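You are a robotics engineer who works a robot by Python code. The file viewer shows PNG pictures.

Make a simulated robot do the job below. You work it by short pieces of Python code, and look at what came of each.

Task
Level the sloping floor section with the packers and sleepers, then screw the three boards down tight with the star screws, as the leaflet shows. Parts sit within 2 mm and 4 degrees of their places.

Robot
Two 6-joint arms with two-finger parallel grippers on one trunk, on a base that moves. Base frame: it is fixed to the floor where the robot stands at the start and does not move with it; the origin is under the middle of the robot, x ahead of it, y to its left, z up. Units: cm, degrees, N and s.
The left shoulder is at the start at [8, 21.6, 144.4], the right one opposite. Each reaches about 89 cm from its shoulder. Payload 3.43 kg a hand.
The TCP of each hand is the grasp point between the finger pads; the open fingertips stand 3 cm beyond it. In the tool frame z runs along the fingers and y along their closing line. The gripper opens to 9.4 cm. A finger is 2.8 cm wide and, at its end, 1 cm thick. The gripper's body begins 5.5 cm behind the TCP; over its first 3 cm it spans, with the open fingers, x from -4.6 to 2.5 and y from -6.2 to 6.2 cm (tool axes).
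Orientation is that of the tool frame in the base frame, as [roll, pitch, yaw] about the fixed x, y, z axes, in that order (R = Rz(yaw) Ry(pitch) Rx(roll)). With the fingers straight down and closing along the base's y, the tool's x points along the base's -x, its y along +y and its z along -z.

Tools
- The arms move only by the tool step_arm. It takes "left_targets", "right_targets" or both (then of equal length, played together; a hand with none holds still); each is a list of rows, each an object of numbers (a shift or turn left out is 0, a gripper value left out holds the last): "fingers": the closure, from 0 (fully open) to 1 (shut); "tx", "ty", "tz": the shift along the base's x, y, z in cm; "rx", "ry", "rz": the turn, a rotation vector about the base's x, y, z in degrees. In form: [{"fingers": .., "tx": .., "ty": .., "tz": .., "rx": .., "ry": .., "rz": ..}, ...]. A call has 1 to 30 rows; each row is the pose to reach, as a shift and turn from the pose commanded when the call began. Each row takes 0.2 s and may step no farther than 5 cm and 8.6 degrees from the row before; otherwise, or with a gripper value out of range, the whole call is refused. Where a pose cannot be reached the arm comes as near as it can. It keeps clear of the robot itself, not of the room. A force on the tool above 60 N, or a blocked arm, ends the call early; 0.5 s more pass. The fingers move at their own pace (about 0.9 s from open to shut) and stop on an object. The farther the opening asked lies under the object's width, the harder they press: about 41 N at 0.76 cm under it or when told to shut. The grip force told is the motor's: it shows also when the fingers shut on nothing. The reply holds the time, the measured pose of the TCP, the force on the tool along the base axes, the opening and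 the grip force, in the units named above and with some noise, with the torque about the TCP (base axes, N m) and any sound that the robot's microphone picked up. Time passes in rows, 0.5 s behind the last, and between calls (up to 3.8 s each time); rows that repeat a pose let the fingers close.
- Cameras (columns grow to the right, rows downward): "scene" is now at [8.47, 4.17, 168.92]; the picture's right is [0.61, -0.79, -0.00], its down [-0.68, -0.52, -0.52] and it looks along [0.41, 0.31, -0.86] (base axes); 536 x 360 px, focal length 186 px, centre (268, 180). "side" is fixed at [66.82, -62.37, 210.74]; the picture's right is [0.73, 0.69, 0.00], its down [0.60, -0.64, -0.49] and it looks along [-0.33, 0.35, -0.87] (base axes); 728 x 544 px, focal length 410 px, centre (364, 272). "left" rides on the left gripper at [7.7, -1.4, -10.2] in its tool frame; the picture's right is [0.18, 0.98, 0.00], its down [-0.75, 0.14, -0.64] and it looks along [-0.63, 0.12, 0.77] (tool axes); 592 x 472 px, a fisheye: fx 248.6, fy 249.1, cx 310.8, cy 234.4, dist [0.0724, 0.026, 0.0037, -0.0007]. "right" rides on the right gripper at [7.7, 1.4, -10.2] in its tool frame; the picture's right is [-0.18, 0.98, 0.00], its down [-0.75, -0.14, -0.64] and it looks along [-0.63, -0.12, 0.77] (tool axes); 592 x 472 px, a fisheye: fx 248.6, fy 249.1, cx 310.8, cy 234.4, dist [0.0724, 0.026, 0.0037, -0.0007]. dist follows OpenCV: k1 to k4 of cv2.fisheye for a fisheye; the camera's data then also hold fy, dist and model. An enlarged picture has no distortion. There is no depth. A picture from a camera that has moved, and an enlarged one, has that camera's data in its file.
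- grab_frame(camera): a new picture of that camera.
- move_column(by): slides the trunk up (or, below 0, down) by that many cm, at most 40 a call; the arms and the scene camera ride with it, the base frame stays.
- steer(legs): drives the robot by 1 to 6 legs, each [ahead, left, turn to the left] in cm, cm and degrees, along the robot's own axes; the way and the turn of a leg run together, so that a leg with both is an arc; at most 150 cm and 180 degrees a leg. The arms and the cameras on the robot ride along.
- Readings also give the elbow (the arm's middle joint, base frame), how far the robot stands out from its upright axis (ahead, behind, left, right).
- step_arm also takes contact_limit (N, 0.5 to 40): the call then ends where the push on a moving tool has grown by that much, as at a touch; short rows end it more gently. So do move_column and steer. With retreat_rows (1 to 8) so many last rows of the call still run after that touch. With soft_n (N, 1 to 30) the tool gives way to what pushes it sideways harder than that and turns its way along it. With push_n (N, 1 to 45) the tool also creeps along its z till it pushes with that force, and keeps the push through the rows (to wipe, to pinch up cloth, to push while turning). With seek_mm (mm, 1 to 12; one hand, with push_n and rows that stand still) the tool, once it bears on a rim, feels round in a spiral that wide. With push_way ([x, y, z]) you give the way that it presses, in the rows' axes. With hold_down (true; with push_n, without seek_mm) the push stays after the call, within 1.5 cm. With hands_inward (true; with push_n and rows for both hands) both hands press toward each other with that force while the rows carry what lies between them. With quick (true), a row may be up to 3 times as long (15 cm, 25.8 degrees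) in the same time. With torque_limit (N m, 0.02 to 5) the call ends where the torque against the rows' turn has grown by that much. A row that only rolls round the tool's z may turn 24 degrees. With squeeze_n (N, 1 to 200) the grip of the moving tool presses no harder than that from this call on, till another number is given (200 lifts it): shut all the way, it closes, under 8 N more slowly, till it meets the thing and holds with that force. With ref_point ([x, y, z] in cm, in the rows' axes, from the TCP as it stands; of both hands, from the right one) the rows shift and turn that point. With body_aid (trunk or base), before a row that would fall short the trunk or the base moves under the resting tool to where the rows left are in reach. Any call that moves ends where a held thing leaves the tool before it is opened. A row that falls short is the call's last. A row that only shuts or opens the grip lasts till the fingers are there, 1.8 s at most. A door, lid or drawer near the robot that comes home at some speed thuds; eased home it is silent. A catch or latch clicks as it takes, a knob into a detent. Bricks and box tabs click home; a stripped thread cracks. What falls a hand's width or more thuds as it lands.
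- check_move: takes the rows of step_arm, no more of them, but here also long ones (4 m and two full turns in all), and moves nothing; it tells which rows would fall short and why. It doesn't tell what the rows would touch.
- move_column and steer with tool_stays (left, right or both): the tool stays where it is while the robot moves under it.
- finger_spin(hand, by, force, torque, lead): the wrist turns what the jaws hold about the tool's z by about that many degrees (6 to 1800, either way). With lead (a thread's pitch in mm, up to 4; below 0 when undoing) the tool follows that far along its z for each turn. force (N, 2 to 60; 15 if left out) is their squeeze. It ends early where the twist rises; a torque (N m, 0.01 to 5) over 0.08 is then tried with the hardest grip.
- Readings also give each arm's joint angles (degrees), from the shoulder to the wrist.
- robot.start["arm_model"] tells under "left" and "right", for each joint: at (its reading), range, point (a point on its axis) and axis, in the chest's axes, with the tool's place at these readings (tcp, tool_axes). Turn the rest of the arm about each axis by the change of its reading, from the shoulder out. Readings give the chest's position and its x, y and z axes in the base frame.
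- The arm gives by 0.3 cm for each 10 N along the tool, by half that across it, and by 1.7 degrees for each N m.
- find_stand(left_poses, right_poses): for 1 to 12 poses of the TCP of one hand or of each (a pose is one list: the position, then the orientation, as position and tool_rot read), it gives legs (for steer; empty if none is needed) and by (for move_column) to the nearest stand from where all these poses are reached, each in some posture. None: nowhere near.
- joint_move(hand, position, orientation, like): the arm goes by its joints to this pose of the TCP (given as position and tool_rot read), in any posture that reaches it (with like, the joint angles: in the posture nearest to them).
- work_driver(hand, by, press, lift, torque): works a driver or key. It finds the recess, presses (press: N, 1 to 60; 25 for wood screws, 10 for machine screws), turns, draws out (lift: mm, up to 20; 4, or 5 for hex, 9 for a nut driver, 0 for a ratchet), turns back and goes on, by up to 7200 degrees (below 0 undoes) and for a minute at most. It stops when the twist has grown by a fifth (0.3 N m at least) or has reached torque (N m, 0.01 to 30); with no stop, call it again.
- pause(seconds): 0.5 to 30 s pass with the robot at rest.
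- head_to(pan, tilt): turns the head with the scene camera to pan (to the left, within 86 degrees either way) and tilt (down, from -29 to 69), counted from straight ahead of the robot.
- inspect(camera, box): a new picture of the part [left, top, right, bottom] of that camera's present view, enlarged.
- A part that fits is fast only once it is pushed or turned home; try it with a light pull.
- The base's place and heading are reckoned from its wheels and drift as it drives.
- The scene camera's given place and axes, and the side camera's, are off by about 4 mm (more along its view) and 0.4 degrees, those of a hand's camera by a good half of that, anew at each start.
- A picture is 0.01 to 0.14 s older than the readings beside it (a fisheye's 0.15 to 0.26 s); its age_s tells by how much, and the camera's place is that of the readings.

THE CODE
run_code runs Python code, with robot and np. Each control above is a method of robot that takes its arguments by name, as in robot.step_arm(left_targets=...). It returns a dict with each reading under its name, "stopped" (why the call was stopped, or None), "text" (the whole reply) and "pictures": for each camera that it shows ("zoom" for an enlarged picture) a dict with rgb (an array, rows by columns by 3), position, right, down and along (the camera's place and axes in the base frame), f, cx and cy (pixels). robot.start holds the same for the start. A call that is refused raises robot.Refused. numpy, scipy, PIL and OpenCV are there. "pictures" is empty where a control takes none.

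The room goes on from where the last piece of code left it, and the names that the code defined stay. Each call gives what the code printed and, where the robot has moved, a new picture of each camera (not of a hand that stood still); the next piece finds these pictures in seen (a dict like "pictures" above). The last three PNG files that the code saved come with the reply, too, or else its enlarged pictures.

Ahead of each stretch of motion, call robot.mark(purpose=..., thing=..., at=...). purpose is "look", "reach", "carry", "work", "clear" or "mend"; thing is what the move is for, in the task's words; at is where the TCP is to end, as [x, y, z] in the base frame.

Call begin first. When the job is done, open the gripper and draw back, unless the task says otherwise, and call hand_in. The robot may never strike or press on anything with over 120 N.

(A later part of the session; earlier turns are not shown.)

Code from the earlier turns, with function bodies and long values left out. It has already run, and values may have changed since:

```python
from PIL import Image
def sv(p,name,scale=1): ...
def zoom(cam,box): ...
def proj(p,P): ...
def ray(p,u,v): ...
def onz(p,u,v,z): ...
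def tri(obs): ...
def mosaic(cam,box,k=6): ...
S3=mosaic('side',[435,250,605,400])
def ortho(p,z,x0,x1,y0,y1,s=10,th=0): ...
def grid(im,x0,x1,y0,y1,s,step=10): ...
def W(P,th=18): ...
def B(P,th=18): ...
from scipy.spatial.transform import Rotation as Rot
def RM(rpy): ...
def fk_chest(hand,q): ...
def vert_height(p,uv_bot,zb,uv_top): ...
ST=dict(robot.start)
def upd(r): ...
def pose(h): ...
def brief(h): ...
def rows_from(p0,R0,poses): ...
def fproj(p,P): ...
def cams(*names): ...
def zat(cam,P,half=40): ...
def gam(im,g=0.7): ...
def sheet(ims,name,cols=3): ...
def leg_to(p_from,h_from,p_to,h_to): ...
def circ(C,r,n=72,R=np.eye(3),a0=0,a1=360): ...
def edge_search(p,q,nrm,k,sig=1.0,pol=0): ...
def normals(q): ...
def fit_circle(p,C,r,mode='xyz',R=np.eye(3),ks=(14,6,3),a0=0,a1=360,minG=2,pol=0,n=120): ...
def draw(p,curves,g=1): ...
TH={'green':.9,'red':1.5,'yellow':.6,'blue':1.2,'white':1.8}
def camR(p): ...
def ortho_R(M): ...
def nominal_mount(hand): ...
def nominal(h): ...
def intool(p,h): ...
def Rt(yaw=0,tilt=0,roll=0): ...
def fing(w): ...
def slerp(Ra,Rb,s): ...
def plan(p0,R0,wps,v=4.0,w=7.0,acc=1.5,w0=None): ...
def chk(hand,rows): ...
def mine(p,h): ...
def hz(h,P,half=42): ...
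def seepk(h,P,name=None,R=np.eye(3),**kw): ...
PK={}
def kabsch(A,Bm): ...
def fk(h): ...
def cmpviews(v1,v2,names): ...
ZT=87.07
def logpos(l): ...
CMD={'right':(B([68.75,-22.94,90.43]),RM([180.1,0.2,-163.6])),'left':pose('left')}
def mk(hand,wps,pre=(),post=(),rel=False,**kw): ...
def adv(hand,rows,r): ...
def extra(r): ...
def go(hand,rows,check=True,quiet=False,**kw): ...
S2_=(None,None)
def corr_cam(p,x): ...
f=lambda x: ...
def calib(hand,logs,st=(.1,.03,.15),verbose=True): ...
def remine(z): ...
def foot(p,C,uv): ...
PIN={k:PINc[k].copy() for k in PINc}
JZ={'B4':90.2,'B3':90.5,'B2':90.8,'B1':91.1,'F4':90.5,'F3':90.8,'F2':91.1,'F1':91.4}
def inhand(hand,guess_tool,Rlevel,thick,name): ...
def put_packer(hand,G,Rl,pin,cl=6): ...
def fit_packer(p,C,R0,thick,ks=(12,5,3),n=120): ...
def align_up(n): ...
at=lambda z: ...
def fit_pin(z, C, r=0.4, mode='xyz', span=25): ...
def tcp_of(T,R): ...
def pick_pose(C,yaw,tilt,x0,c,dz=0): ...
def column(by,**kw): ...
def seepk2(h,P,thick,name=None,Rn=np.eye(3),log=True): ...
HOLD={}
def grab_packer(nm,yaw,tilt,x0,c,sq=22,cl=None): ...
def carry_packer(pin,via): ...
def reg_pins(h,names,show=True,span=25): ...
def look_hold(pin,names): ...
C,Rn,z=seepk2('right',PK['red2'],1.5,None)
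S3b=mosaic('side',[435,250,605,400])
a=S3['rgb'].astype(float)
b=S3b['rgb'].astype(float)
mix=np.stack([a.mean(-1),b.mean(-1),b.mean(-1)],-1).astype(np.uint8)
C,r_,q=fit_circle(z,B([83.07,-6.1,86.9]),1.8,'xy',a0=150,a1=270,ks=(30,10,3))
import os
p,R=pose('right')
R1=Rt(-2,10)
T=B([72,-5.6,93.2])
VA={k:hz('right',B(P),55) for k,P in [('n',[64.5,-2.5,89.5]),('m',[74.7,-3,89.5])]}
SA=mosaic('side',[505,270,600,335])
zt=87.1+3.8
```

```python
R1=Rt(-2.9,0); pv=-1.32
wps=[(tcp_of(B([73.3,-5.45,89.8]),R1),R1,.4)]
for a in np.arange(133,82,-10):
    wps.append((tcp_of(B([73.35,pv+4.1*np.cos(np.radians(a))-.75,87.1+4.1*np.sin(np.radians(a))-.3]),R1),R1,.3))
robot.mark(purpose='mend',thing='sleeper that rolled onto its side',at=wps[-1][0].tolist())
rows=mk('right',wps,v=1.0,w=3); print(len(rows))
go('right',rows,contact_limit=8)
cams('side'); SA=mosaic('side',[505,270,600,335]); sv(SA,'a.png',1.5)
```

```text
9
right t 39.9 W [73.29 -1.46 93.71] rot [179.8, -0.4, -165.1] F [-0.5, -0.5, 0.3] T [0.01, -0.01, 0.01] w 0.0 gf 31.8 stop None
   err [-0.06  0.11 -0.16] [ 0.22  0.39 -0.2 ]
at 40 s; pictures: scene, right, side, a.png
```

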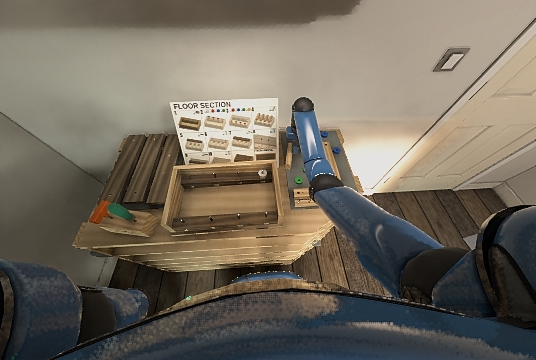

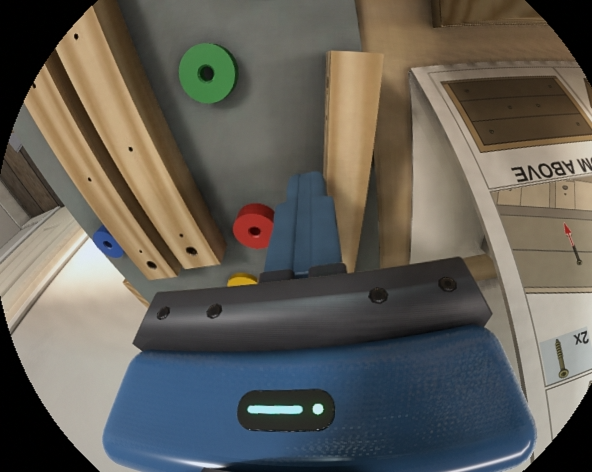

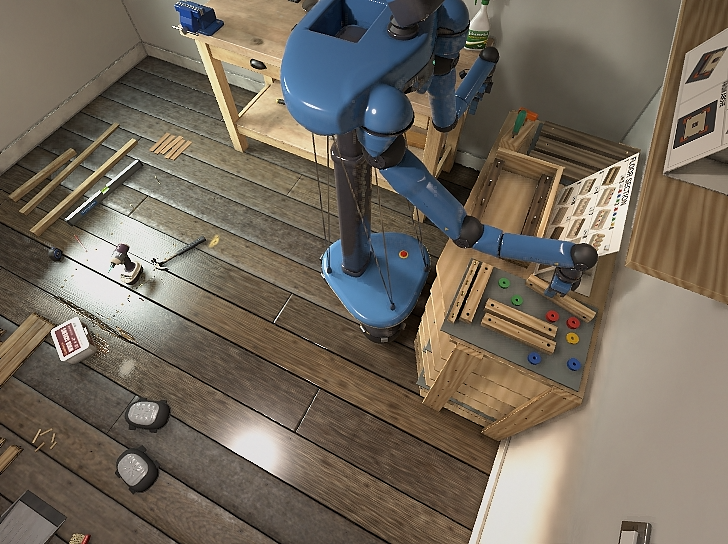

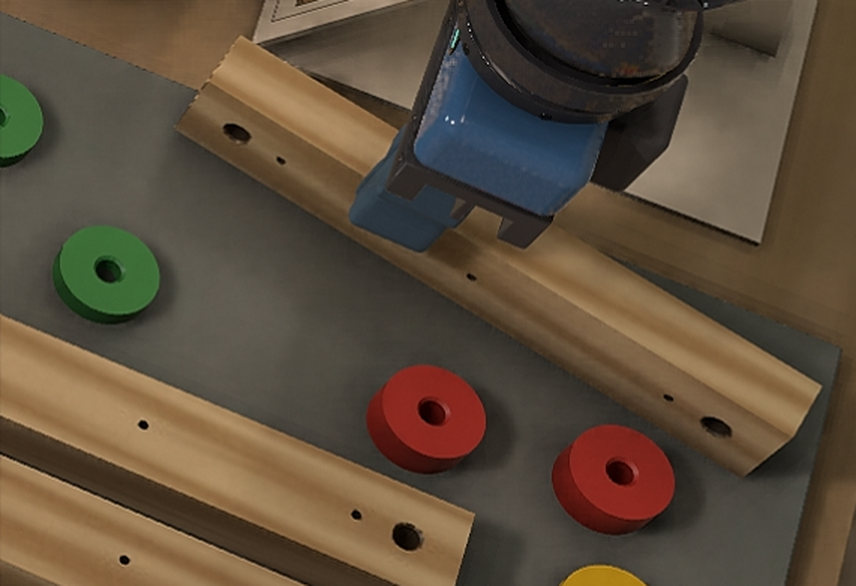

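```python
PK['red2']=B([83.4,-6.5,88.5])
p,R=CMD['right']
ph,Rh=pick_pose(PK['red2'],-5,17,0.2,.2,4.3)
robot.mark(purpose='reach',thing='red packer',at=(ph-[0,0,4.3]).tolist())
go('right',mk('right',[(p+B([.3,-1.5,1.6]),R,1.5),(ph,Rh,0,4.4)],v=3,post=S2_))
PK['red2'],Rn,z=seepk2('right',PK['red2'],1.5,'red2b')
for nm in ('red1','yellow','blue2'): PK[nm],_,_=seepk2('right',PK[nm],TH[nm.rstrip('12')],nm)
def finger_boxes(p,R,w,zs=(3,)):
    out=[]
    for s in(-1,1):
        y0,y1=s*w/2,s*(w/2+1.05)
        c=[(-1.4,y0),(1.4,y0),(1.4,y1),(-1.4,y1),(-1.4,y0)]
        for a,b in zip(c[:-1],c[1:]):
            for u in np.linspace(0,1,10,endpoint=False): out.append([a[0]+(b[0]-a[0])*u,a[1]+(b[1]-a[1])*u,3])
    return np.array(out)@R.T+p
zz=hz('right',PK['red2'],80)
pg,Rg=pick_pose(PK['red2'],-5,17,.2,.2)
fb=finger_boxes(pg,Rg,4.35); fb2=fb.copy(); fb2[:,2]=ZT
sheet([draw(zz,[fb2],.8)],'a.png')
```

```text
right t 41.6 W [82.66 -6.4  94.85] rot [-180.0, 16.5, -167.2] F [0.1, 0.2, 0.1] T [-0.03, -0.03, 0.0] w 4.41 gf 0.0 stop None
   err [-0.06  0.04  0.  ] [ 0.04  0.5  -0.2 ]
red2b [83.37 -6.44 88.64] (0.22, 116) free [83.4  -6.45 88.6 ] tilt [-0.43  0.01] (0.08, 155) tool [1.06 0.02 6.21]
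red1 [76.85 -6.92 88.56] (0.09, 118) free [76.86 -6.93 88.54] tilt [-0.41  0.05] (0.1, 155) tool [ 7.28 -1.06  4.42]
yellow [ 84.39 -11.43  87.72] (0.19, 96) free [ 84.41 -11.45  87.69] tilt [-0.39  0.02] (0.11, 134) tool [-0.08 -4.88  7.49]
blue2 [ 86.29 -19.86  88.35] (0.23, 116) free [ 86.33 -19.91  88.31] tilt [-0.38  0.04] (0.07, 155) tool [ -2.82 -13.13   7.66]
at 42 s; pictures: scene, right, side, a.png
```

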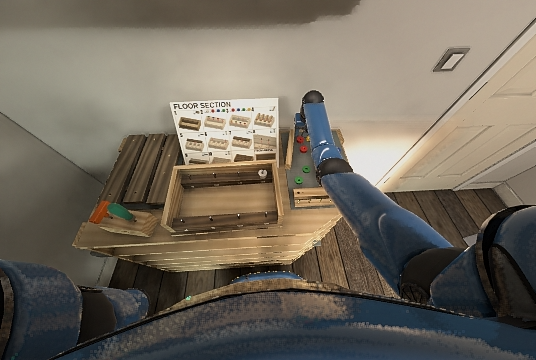

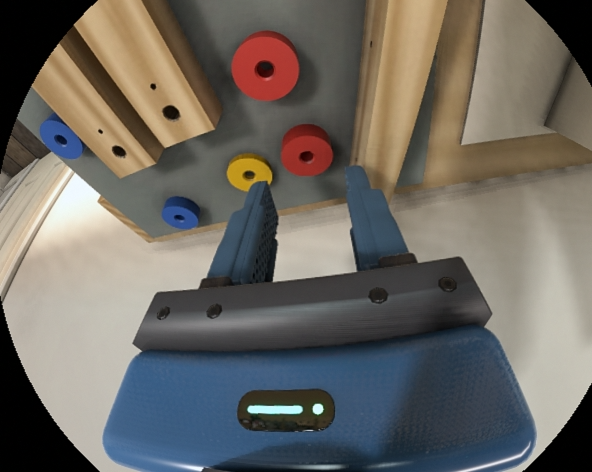

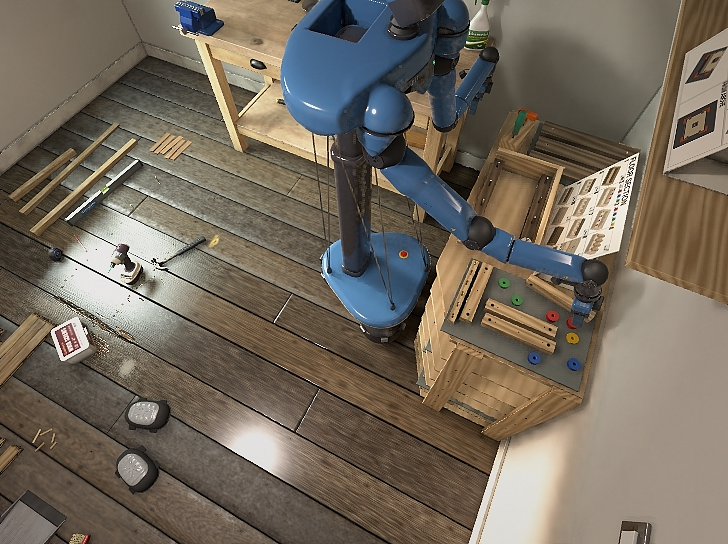

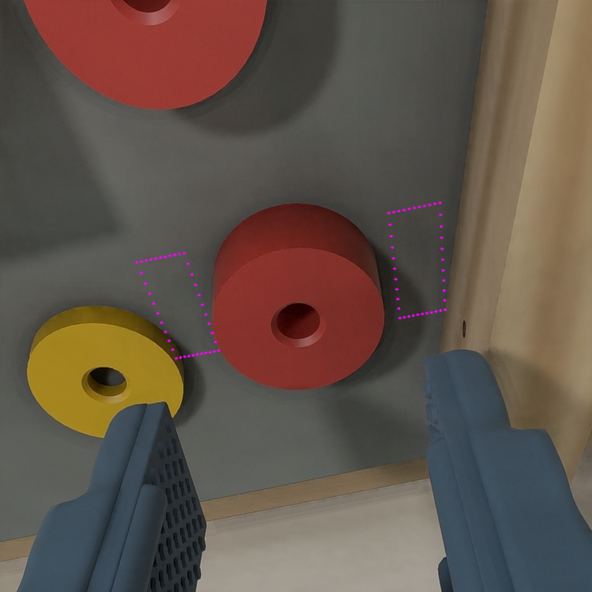

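```python
a=onz(zz,487,2,ZT);b=onz(zz,446,330,ZT); print(W(a),W(b))
d=(b-a)/np.linalg.norm(b-a); print('yaw',np.degrees(np.arctan2(W(d)[1],W(d)[0])),'dist',np.cross(d,PK['red2']-a)[2])
print(W(onz(zz,557,2,ZT+3.8)),W(onz(zz,490,370,ZT+3.8)))
for nm in('red2','red1'): print(nm,np.cross(d,PK[nm]-a)[2])
```

```text
[79.2  -1.91 87.07] [85.79 -3.42 87.07]
yaw -12.915393796417417 dist -3.4857962989462616
[77.8  -1.57 90.87] [83.69 -2.88 90.87]
red2 -3.4857962989462616
red1 -5.417340525583577
at 42 s; pictures: none, as the robot has not moved
```

```python
yw=-13; nrm=Rt(yw)@[0,1,0]
pg,Rg=pick_pose(PK['red2'],yw,17,.2,.2)
up=np.array([0,0,1.75])
robot.mark(purpose='mend',thing='sleeper that stands close to the red packer',at=(pg+up+nrm).tolist())
rows=mk('right',[(pg+[0,0,3.6]-.05*nrm,Rg,.3,4.3),(pg+up-.05*nrm,Rg,.1,4.3),(pg+up+1.0*nrm,Rg,0,4.3),(pg+up,Rg,.2,4.3)],v=.6,w=4,rel=True,post=(None,))
print(len(rows)); go('right',rows,contact_limit=6)
zz=hz('right',PK['red2'],80)
C,_,z=seepk2('right',PK['red2'],1.5,None)
fb2=finger_boxes(pg,Rg,4.3); fb2[:,2]=ZT
sheet([draw(zz,[fb2],.8)],'a.png')
```

```text
10
right t 44.2 W [82.66 -6.26 92.16] rot [180.0, 17.3, -174.9] F [0.0, 0.7, 0.7] T [-0.02, 0.03, -0.04] w 4.3 gf 0.1 stop None
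   err [-0.13  0.08 -0.14] [ 0.05  0.19 -0.1 ]
None [83.32 -6.43 88.54] (0.15, 111) free [83.34 -6.43 88.53] tilt [-0.15  0.1 ] (0.08, 151) tool [ 0.41 -0.02  3.68]
at 44 s; pictures: scene, right, side, a.png
```

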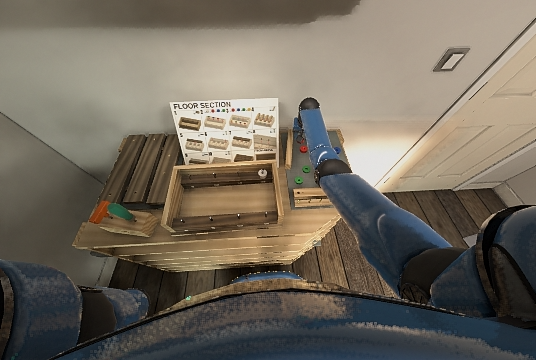

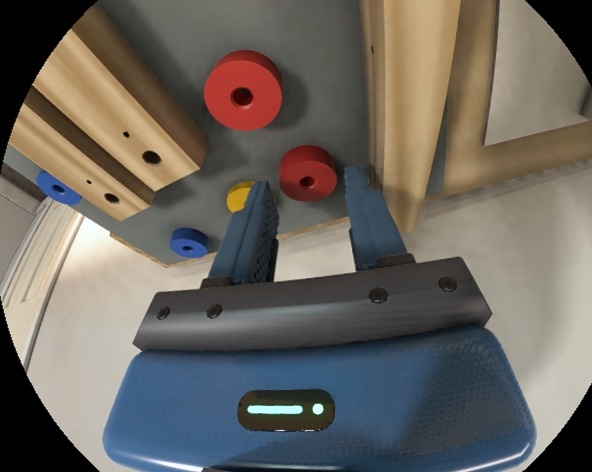

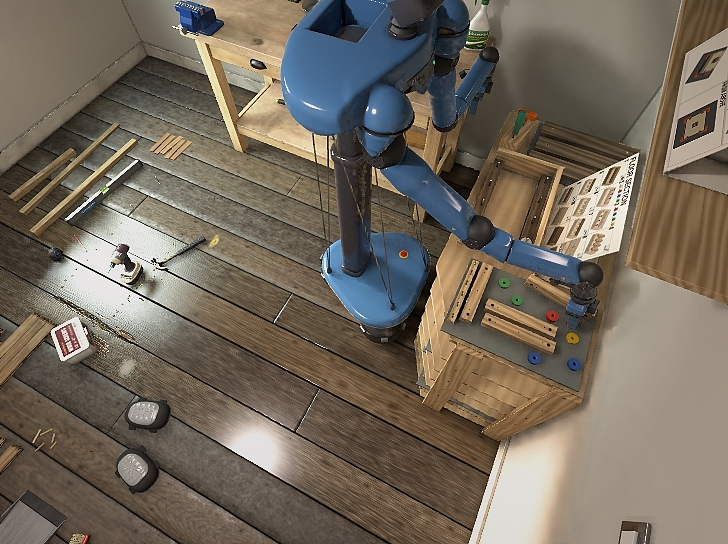

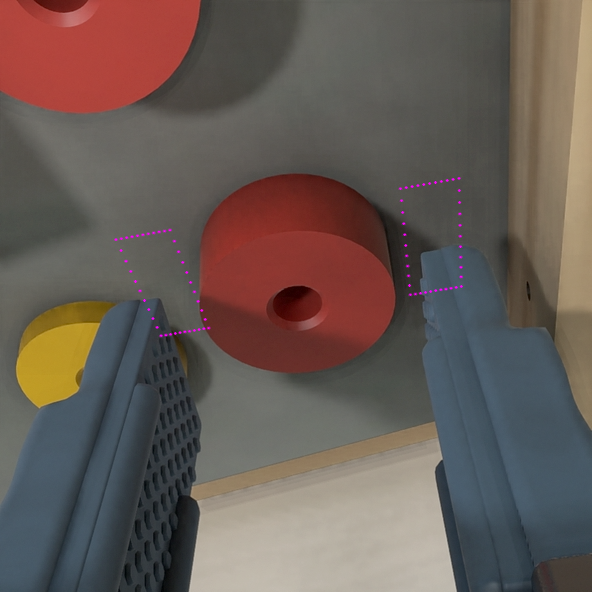

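```python
PK['red2']=C
def grab_packer(nm,yaw,tilt,x0,c,sq=22,cl=6):
    pg,Rg=pick_pose(PK[nm],yaw,tilt,x0,c)
    robot.mark(purpose='reach',thing=nm.rstrip('12')+' packer',at=pg.tolist())
    go('right',mk('right',[(pg,Rg)],v=1.0,rel=True),contact_limit=cl)
    assert ST['stopped'] is None
    go('right',[dict(fingers=1.0)],squeeze_n=sq)
    assert 3.2<ST['right_grip_width']<3.65
    p,R=pose('right'); t=TH[nm.rstrip('12')]
    HOLD.update(nm=nm,t=t,R=R,yaw=yaw,tilt=tilt,G=R.T@(np.r_[PK[nm][:2],ZT]-p)); HOLD['G'][1]=0.02
def carry_rows(pin,via,lift=7,zh=95.4):
    p,R=CMD['right']; G=HOLD['G']; Rl=Rot.from_euler('z',-.3-HOLD['yaw'],degrees=True).as_matrix()@HOLD['R']; HOLD['Rl']=Rl
    P=PIN[pin]; at=lambda z,du=0:np.r_[P[:2],z]-Rl@G+B([du,0,0])
    wps=[(p+[0,0,lift],R,3)]+[(B(v_[:3])-Rt(0,v_[3])@G,Rt(0,v_[3]),v_[4] if len(v_)>4 else 8) for v_ in via]+[(at(zh),Rl)]
    return mk('right',wps,post=S2_),at
def carry_packer(pin,via,**kw):
    rows,at=carry_rows(pin,via,**kw); print(len(rows),'rows')
    robot.mark(purpose='carry',thing=HOLD['nm'].rstrip('12')+' packer',at=at(JZ[pin]).tolist())
    go('right',rows)
grab_packer('red2',-13,17,.2,.2)
carry_packer('B3',[(70,-2,98.3,28),(60,11,99.3,30),(60.3,24.3,98.2,22,2.5)])
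look_hold('B3',['B4','B2'])
```

```text
right t 45.3 W [82.76 -6.28 90.64] rot [180.0, 16.8, -174.7] F [-0.8, -0.5, 0.1] T [-0.01, -0.01, 0.01] w 4.3 gf 0.0 stop None
   err [-0.04  0.07 -0.04] [0.09 0.39 0.2 ]
right t 46.5 W [82.74 -6.33 90.6 ] rot [180.0, 16.8, -174.7] F [0.1, 1.6, 1.1] T [0.01, -0.01, 0.0] w 3.45 gf 19.4 stop None
   err [-0.05  0.03 -0.08] [0.09 0.39 0.2 ]
18 rows
right t 50.1 W [60.52 24.3  98.81] rot [179.9, 16.7, -162.0] F [-0.1, 0.4, 0.8] T [0.02, 0.03, -0.02] w 3.45 gf 20.1 stop None
   err [-0.23  0.04 -0.12] [0.1  0.1  0.03]
None [61.1  24.34 96.75] (0.19, 99) free [61.11 24.33 96.73] tilt [-0.05  0.03] (0.1, 140) tool [0.03 0.03 2.16]
   B4 [-0.09 -0.02 -0.03] (0.17, 44)
   B2 [-0.07  0.01 -0.07] (0.24, 45)
pin shift [-0.1  -0.01 -0.03] res 0.4
miss now [-0.14  0.07  0.86]
at 50 s; pictures: scene, right, side, a.png
```

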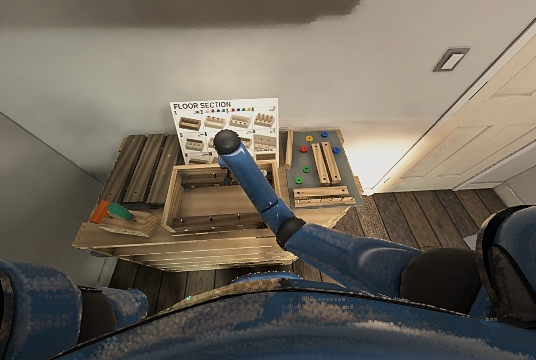

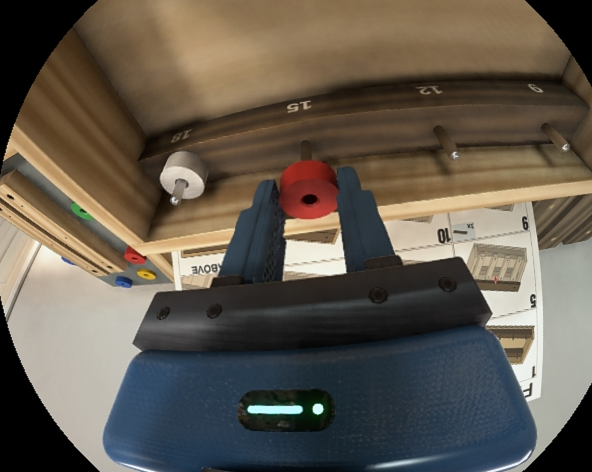

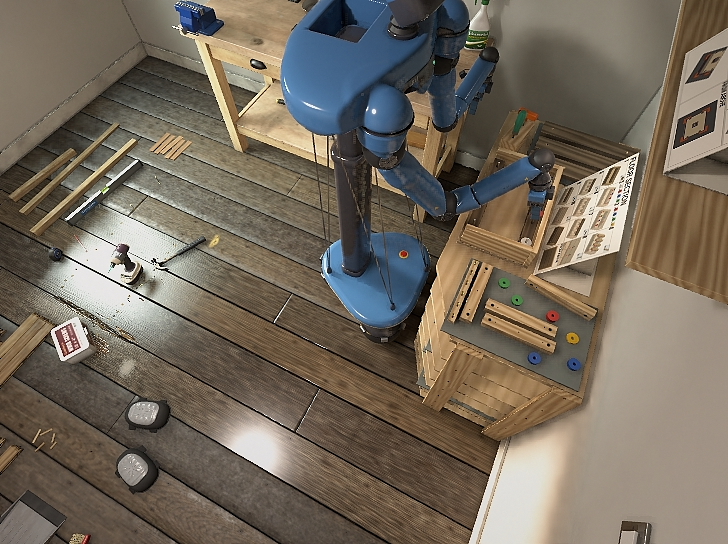

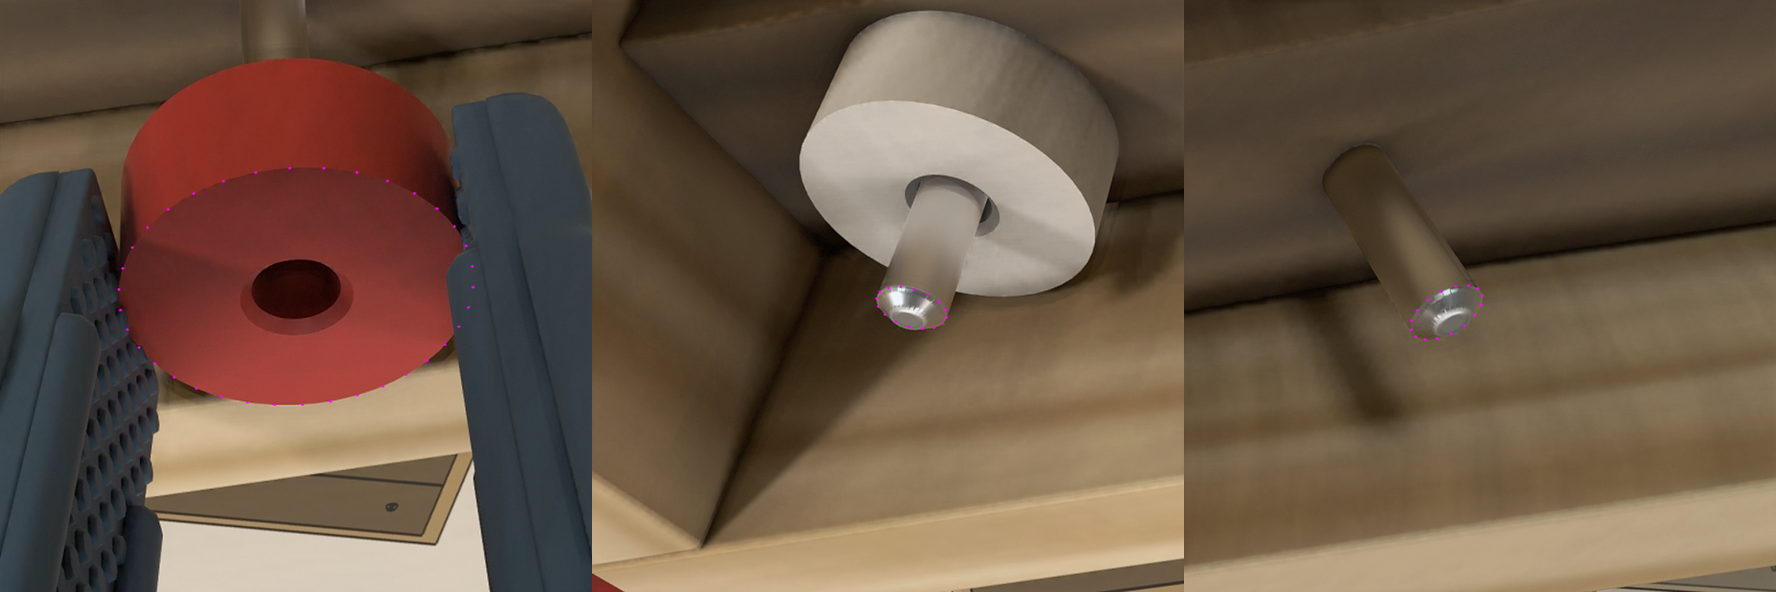

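```python
def insert_packer(pin):
    G,Rl=HOLD['G'],HOLD['Rl']; P=PIN[pin]+HOLD['d']; at=lambda z:np.r_[P[:2],z+HOLD['d'][2]]-Rl@G
    p,R=pose('right'); z0=(p+R@G)[2]-HOLD['d'][2]
    go('right',mk('right',[(at(min(z0-.15,95.0)),Rl,.1),(at(JZ[pin]-.25),Rl)],v=.9,acc=.45,rel=True),contact_limit=12,soft_n=2)
    p,R=pose('right'); b=p+R@G; print('packer bottom',W(b),'miss',W(b-np.r_[P[:2],JZ[pin]+HOLD['d'][2]]))
    F=np.array(ST['right_ft_force']); CMD['right']=(p-[0,0,.03*max(F[2],0)],R)
    return b[2]-JZ[pin]-HOLD['d'][2]
def release_go(nm_next,ph,Rh,via,wopen=4.5,wnext=4.5,lift=8.5,out=-.8,**kw):
    p,R=CMD['right']
    robot.mark(purpose='clear',thing=HOLD['nm'].rstrip('12')+' packer',at=(p+[0,0,lift]).tolist())
    go('right',[dict(fingers=fing(wopen))],quiet=True)
    wps=[(p+[0,0,3.5],R,2)]+[(tcp_of(B(v_[:3]),Rt(0,v_[3])),Rt(0,v_[3]),v_[4] if len(v_)>4 else 8) for v_ in via]+[(ph,Rh,0,wnext)]
    rows=mk('right',wps,post=kw.get('post',S2_)); print(len(rows),'rows')
    robot.mark(purpose='reach',thing=nm_next,at=ph.tolist())
    go('right',rows)
e=insert_packer('B3'); assert abs(e)<.35
ph,Rh=pick_pose(PK['blue2'],-10,24,0.3,.15,2.8)
release_go('blue packer',ph,Rh,[(60.5,24.3,98.8,26,3),(62,9,99.3,30),(76,-8,97,27)],wnext=4.8)
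PK['blue2'],Rn,z=seepk2('right',PK['blue2'],1.2,'blue2')
def show_pick(nm,yaw,tilt,x0,c,w):
    zz=hz('right',PK[nm],80); pg,Rg=pick_pose(PK[nm],yaw,tilt,x0,c)
    fb2=finger_boxes(pg,Rg,w); fb2[:,2]=ZT; fb3=fb2+[0,0,2.5]
    sheet([draw(zz,[fb2],.8),draw(zz,[fb3],.8)],'a.png'); return zz
show_pick('blue2',-10,24,.3,.15,4.8);
```

```text
right t 52.4 W [60.8  24.39 94.54] rot [179.9, 16.8, -162.0] F [0.0, -0.3, 3.4] T [-0.04, -0.03, 0.02] w 3.45 gf 20.6 stop None
   err [-0.08  0.2   0.12] [ 0.06 -0.05  0.03]
packer bottom [61.4  24.43 90.96] miss [ 0.15  0.16 -0.  ]
21 rows
right t 57.8 W [ 85.38 -19.84  93.16] rot [-180.0, 23.5, -171.8] F [-0.7, -0.1, 0.1] T [-0.01, 0.02, -0.02] w 4.84 gf 0.0 stop None
   err [-0.02 -0.1  -0.17] [0.09 0.49 0.2 ]
blue2 [ 86.23 -19.97  88.17] (0.15, 115) free [ 86.24 -19.98  88.15] tilt [-0.19 -0.05] (0.1, 155) tool [1.19 0.02 4.94]
at 58 s; pictures: scene, right, side, a.png
```

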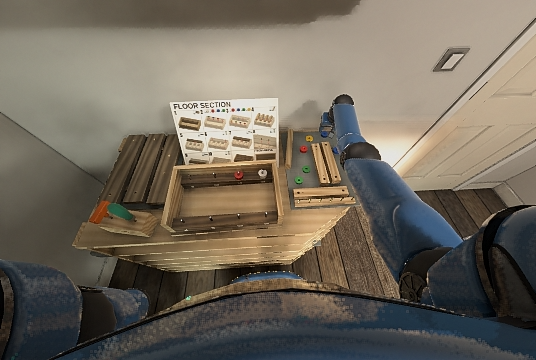

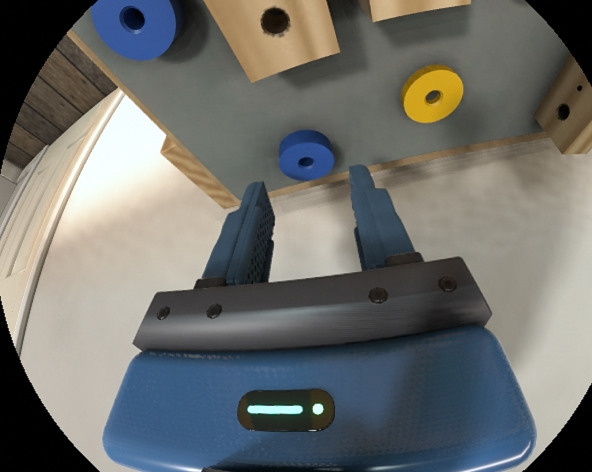

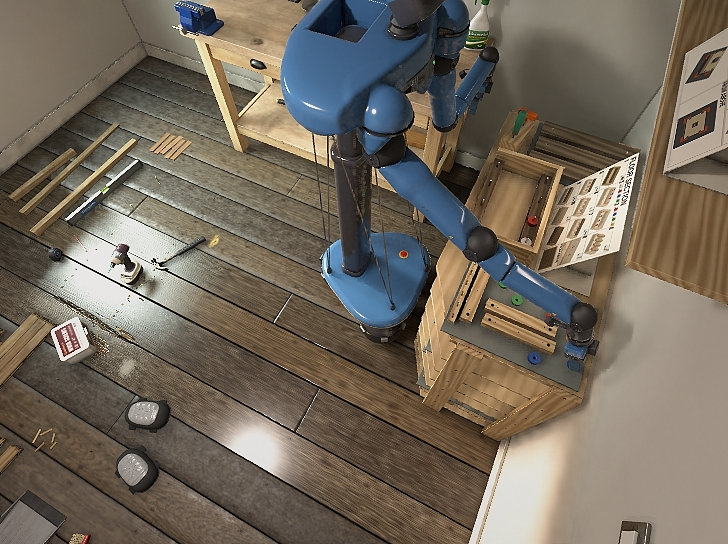

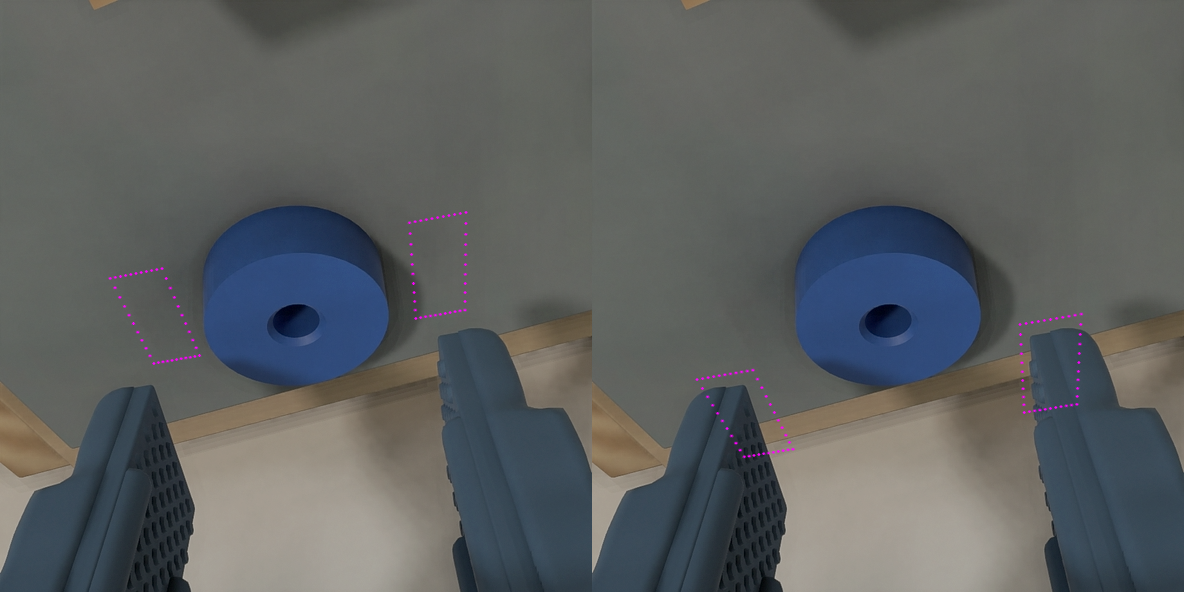

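```python
ZT=PK['blue2'][2]-1.2
grab_packer('blue2',-10,24,.3,.13)
carry_packer('B2',[(73,-8,98.3,28),(60,11,99.3,30),(60.0,34.3,98.6,26,3)])
look_hold('B2',['B3','B1'])
```

```text
right t 59.5 W [ 85.17 -19.7   90.42] rot [180.0, 23.9, -172.4] F [0.3, 1.0, -0.3] T [-0.02, -0.01, 0.0] w 4.84 gf 0.0 stop None
   err [-0.16  0.01 -0.14] [ 0.11  0.59 -0.2 ]
right t 60.8 W [ 85.29 -19.82  90.43] rot [180.0, 23.9, -172.4] F [0.3, -0.5, -0.4] T [-0.04, 0.01, -0.01] w 3.34 gf 19.8 stop None
   err [-0.04 -0.1  -0.13] [ 0.11  0.59 -0.2 ]
23 rows
right t 65.5 W [60.22 34.36 98.79] rot [179.9, 23.9, -162.6] F [0.2, 0.5, 0.2] T [0.01, 0.02, 0.01] w 3.28 gf 20.1 stop None
   err [-0.22  0.09 -0.09] [ 0.09 -0.    0.14]
None [61.98 34.27 96.12] (0.87, 43) free [61.33 34.38 96.58] tilt [ 2.3  -0.56] (0.11, 136) tool [-0.12  0.03  2.47]
   B3 [-0.28  0.27  0.09] (0.36, 40)
   B1 [-0.21  0.08  0.05] (0.27, 51)
pin shift [-0.13  0.14 -0.03] res 0.8
miss now [ 0.01 -0.02  1.  ]
at 66 s; pictures: scene, right, side, a.png
```

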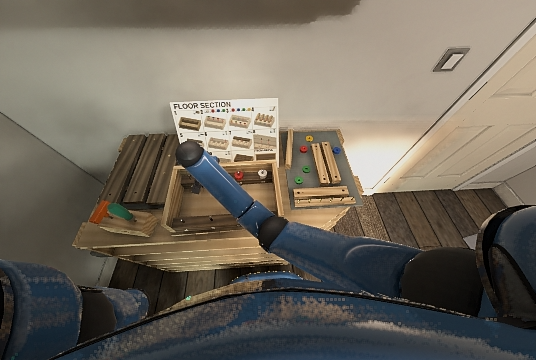

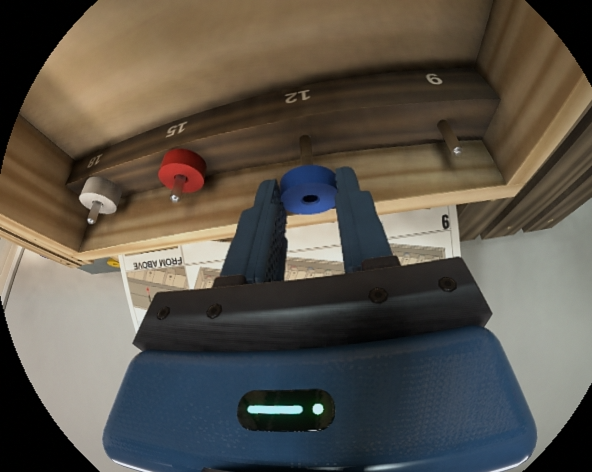

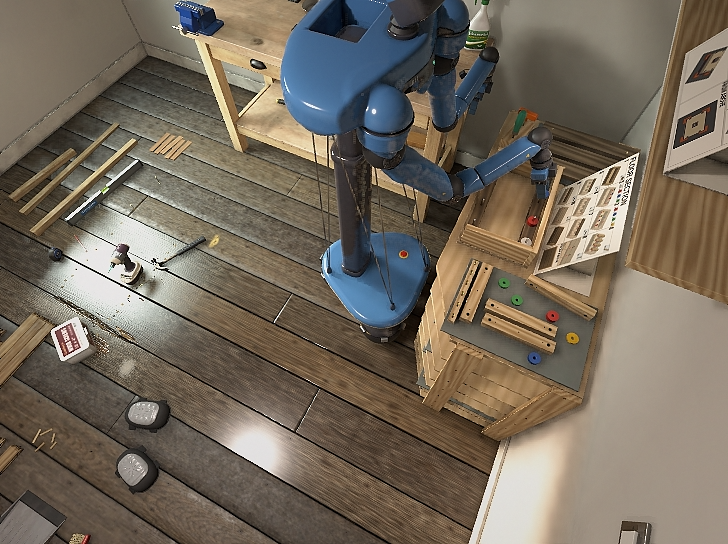

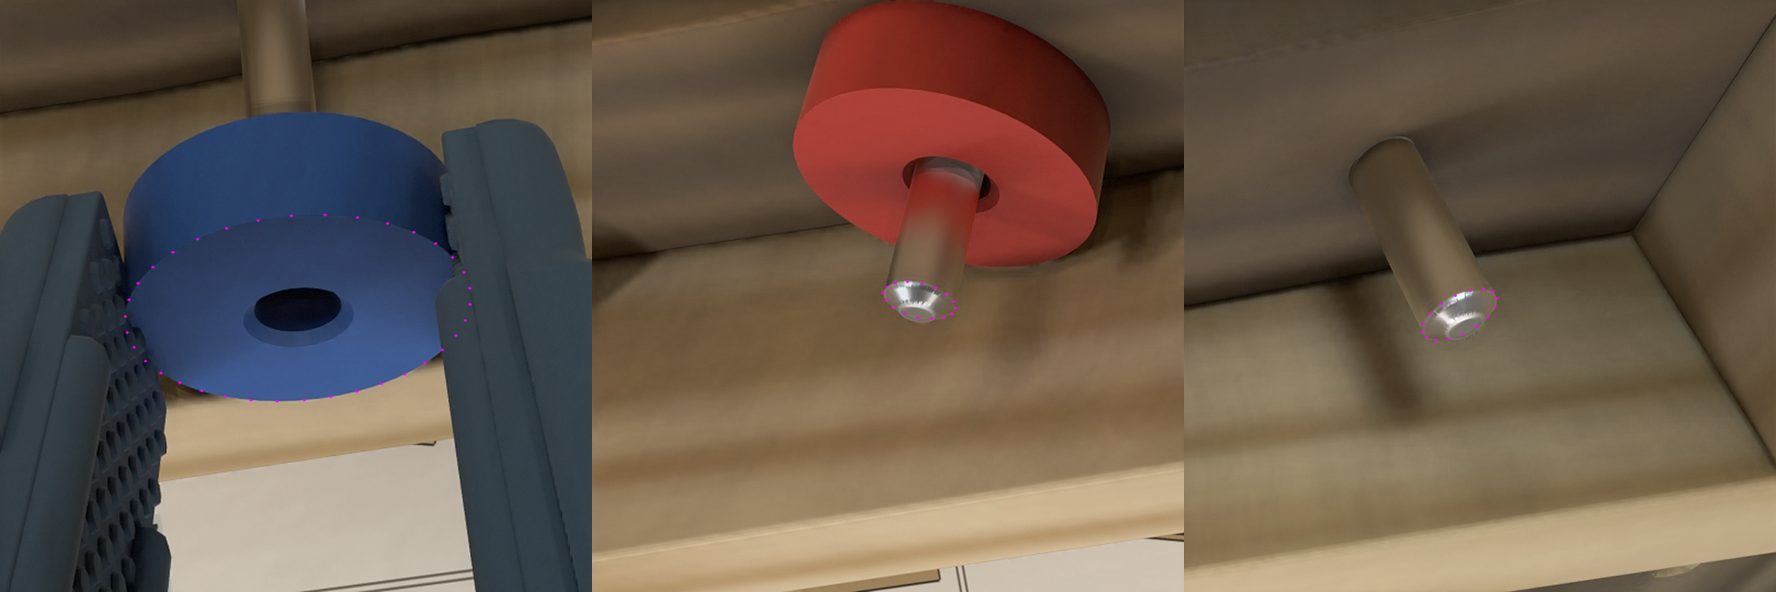

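```python
def fit_pin(z,C,r=.4,mode='xyz',span=25):
    d=z['position']-C; az=np.degrees(np.arctan2(d[1],d[0])); el=np.degrees(np.arctan2(d[2],np.hypot(*d[:2])))
    ha=180 if el>58 else 115
    best=None; q0=proj(z,circ(C,r,40,a0=az-ha,a1=az+ha)); nr=normals(q0); edge_search(z,q0,nr,1)
    im=z['_f'].mean(-1); gy,gx=np.gradient(im)
    for dx in range(-span,span+1):
        for dy in range(-span,span+1):
            q=q0+[dx,dy]; ii=np.clip(np.round(q[:,1]-.5).astype(int),0,im.shape[0]-1);jj=np.clip(np.round(q[:,0]-.5).astype(int),0,im.shape[1]-1)
            sc=np.minimum(np.abs(gx[ii,jj]*nr[:,0]+gy[ii,jj]*nr[:,1]),4).sum()
            if best is None or sc>best[0]: best=(sc,dx,dy)
    C0=onz(z,*(proj(z,C)+best[1:]),C[2])
    return fit_circle(z,C0,r,mode,ks=(3,2,2),n=60,a0=az-ha,a1=az+ha)
look_hold('B2',['B3','B1','B4'])
p,R=pose('right'); z=hz('right',p+R@HOLD['G']+[0,0,1.2],50)
```

```text
None [61.32 34.39 96.59] (0.15, 94) free [61.32 34.39 96.59] tilt [ 2.29 -0.59] (0.16, 134) tool [-0.12  0.03  2.46]
   B3 [-0.13  0.13 -0.05] (0.25, 53)
   B1 [-0.18  0.1   0.02] (0.18, 55)
   B4 [-0.28  0.43  0.08] (0.32, 47)
pin shift [-0.13  0.14 -0.04] res 0.8
miss now [-0.   -0.02  1.03]
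at 66 s; pictures: a.png
```

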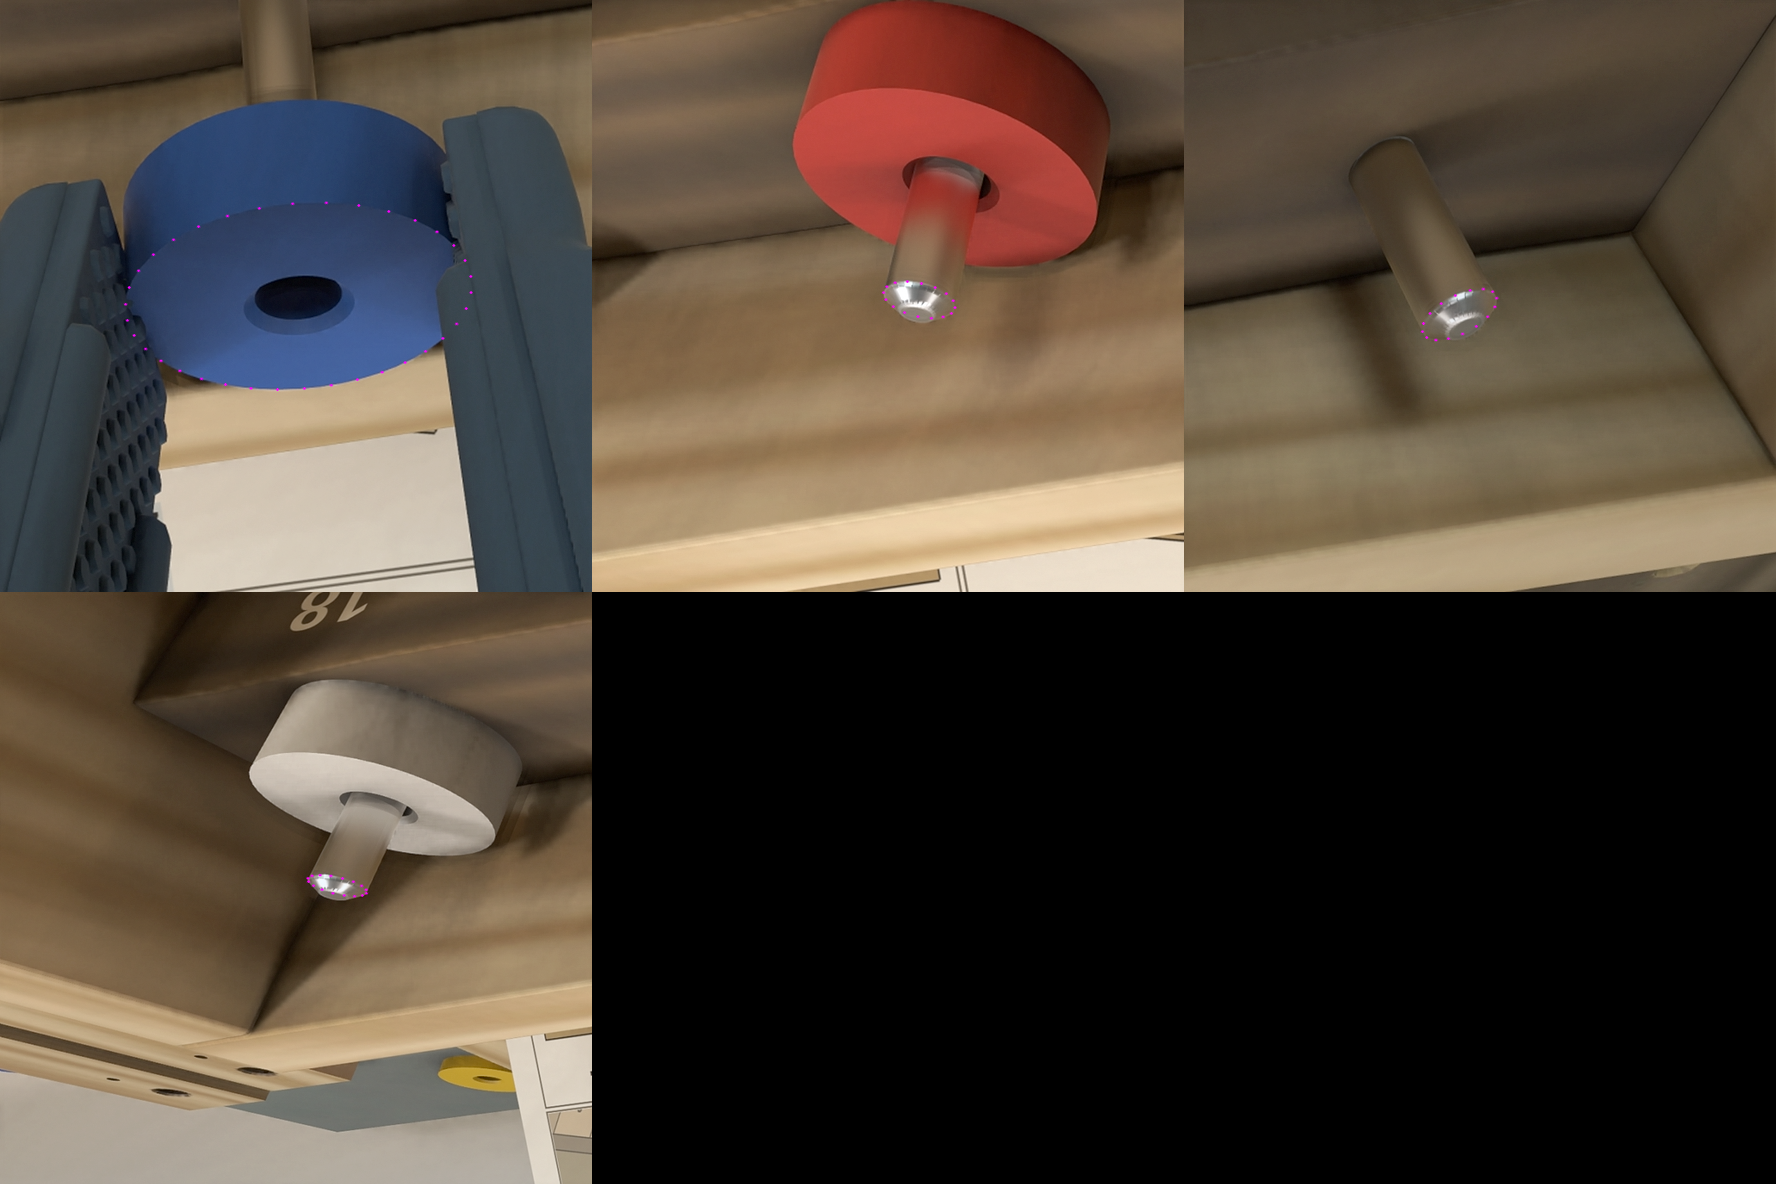

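```python
e=insert_packer('B2'); assert abs(e)<.35
ZT=87.07; PK['green2']=B([64.95,-6.0,87.97])
ph,Rh=pick_pose(PK['green2'],-2,12,0.3,.1,3.0)
release_go('green packer',ph,Rh,[(60.5,34.3,98.8,28,3),(61,9,99.3,30,6),(64.5,-4.5,97,24,4)],wnext=4.6)
PK['green2'],Rn,z=seepk2('right',PK['green2'],.9,'green2b')
show_pick('green2',-2,12,.3,.1,4.6);
```

```text
right t 67.8 W [60.17 34.35 94.59] rot [-179.5, 26.1, -162.7] F [-0.2, 0.9, 5.3] T [0.06, -0.1, 0.0] w 3.28 gf 20.2 stop None
   err [-0.13  0.02  0.14] [ 0.12  0.1  -0.21]
packer bottom [61.35 34.34 91.23] miss [ 0.08 -0.07 -0.03]
18 rows
right t 72.7 W [64.85 -5.91 93.34] rot [-179.8, 12.0, -163.7] F [0.6, -0.1, -0.9] T [0.03, -0.01, -0.01] w 4.6 gf 0.1 stop None
   err [ 0.23  0.08 -0.06] [-0.2   0.01  0.26]
green2b [65.03 -5.91 88.01] (0.13, 118) free [65.04 -5.91 88.  ] tilt [-0.21 -0.01] (0.08, 158) tool [0.92 0.02 5.27]
at 73 s; pictures: scene, right, side, a.png
```

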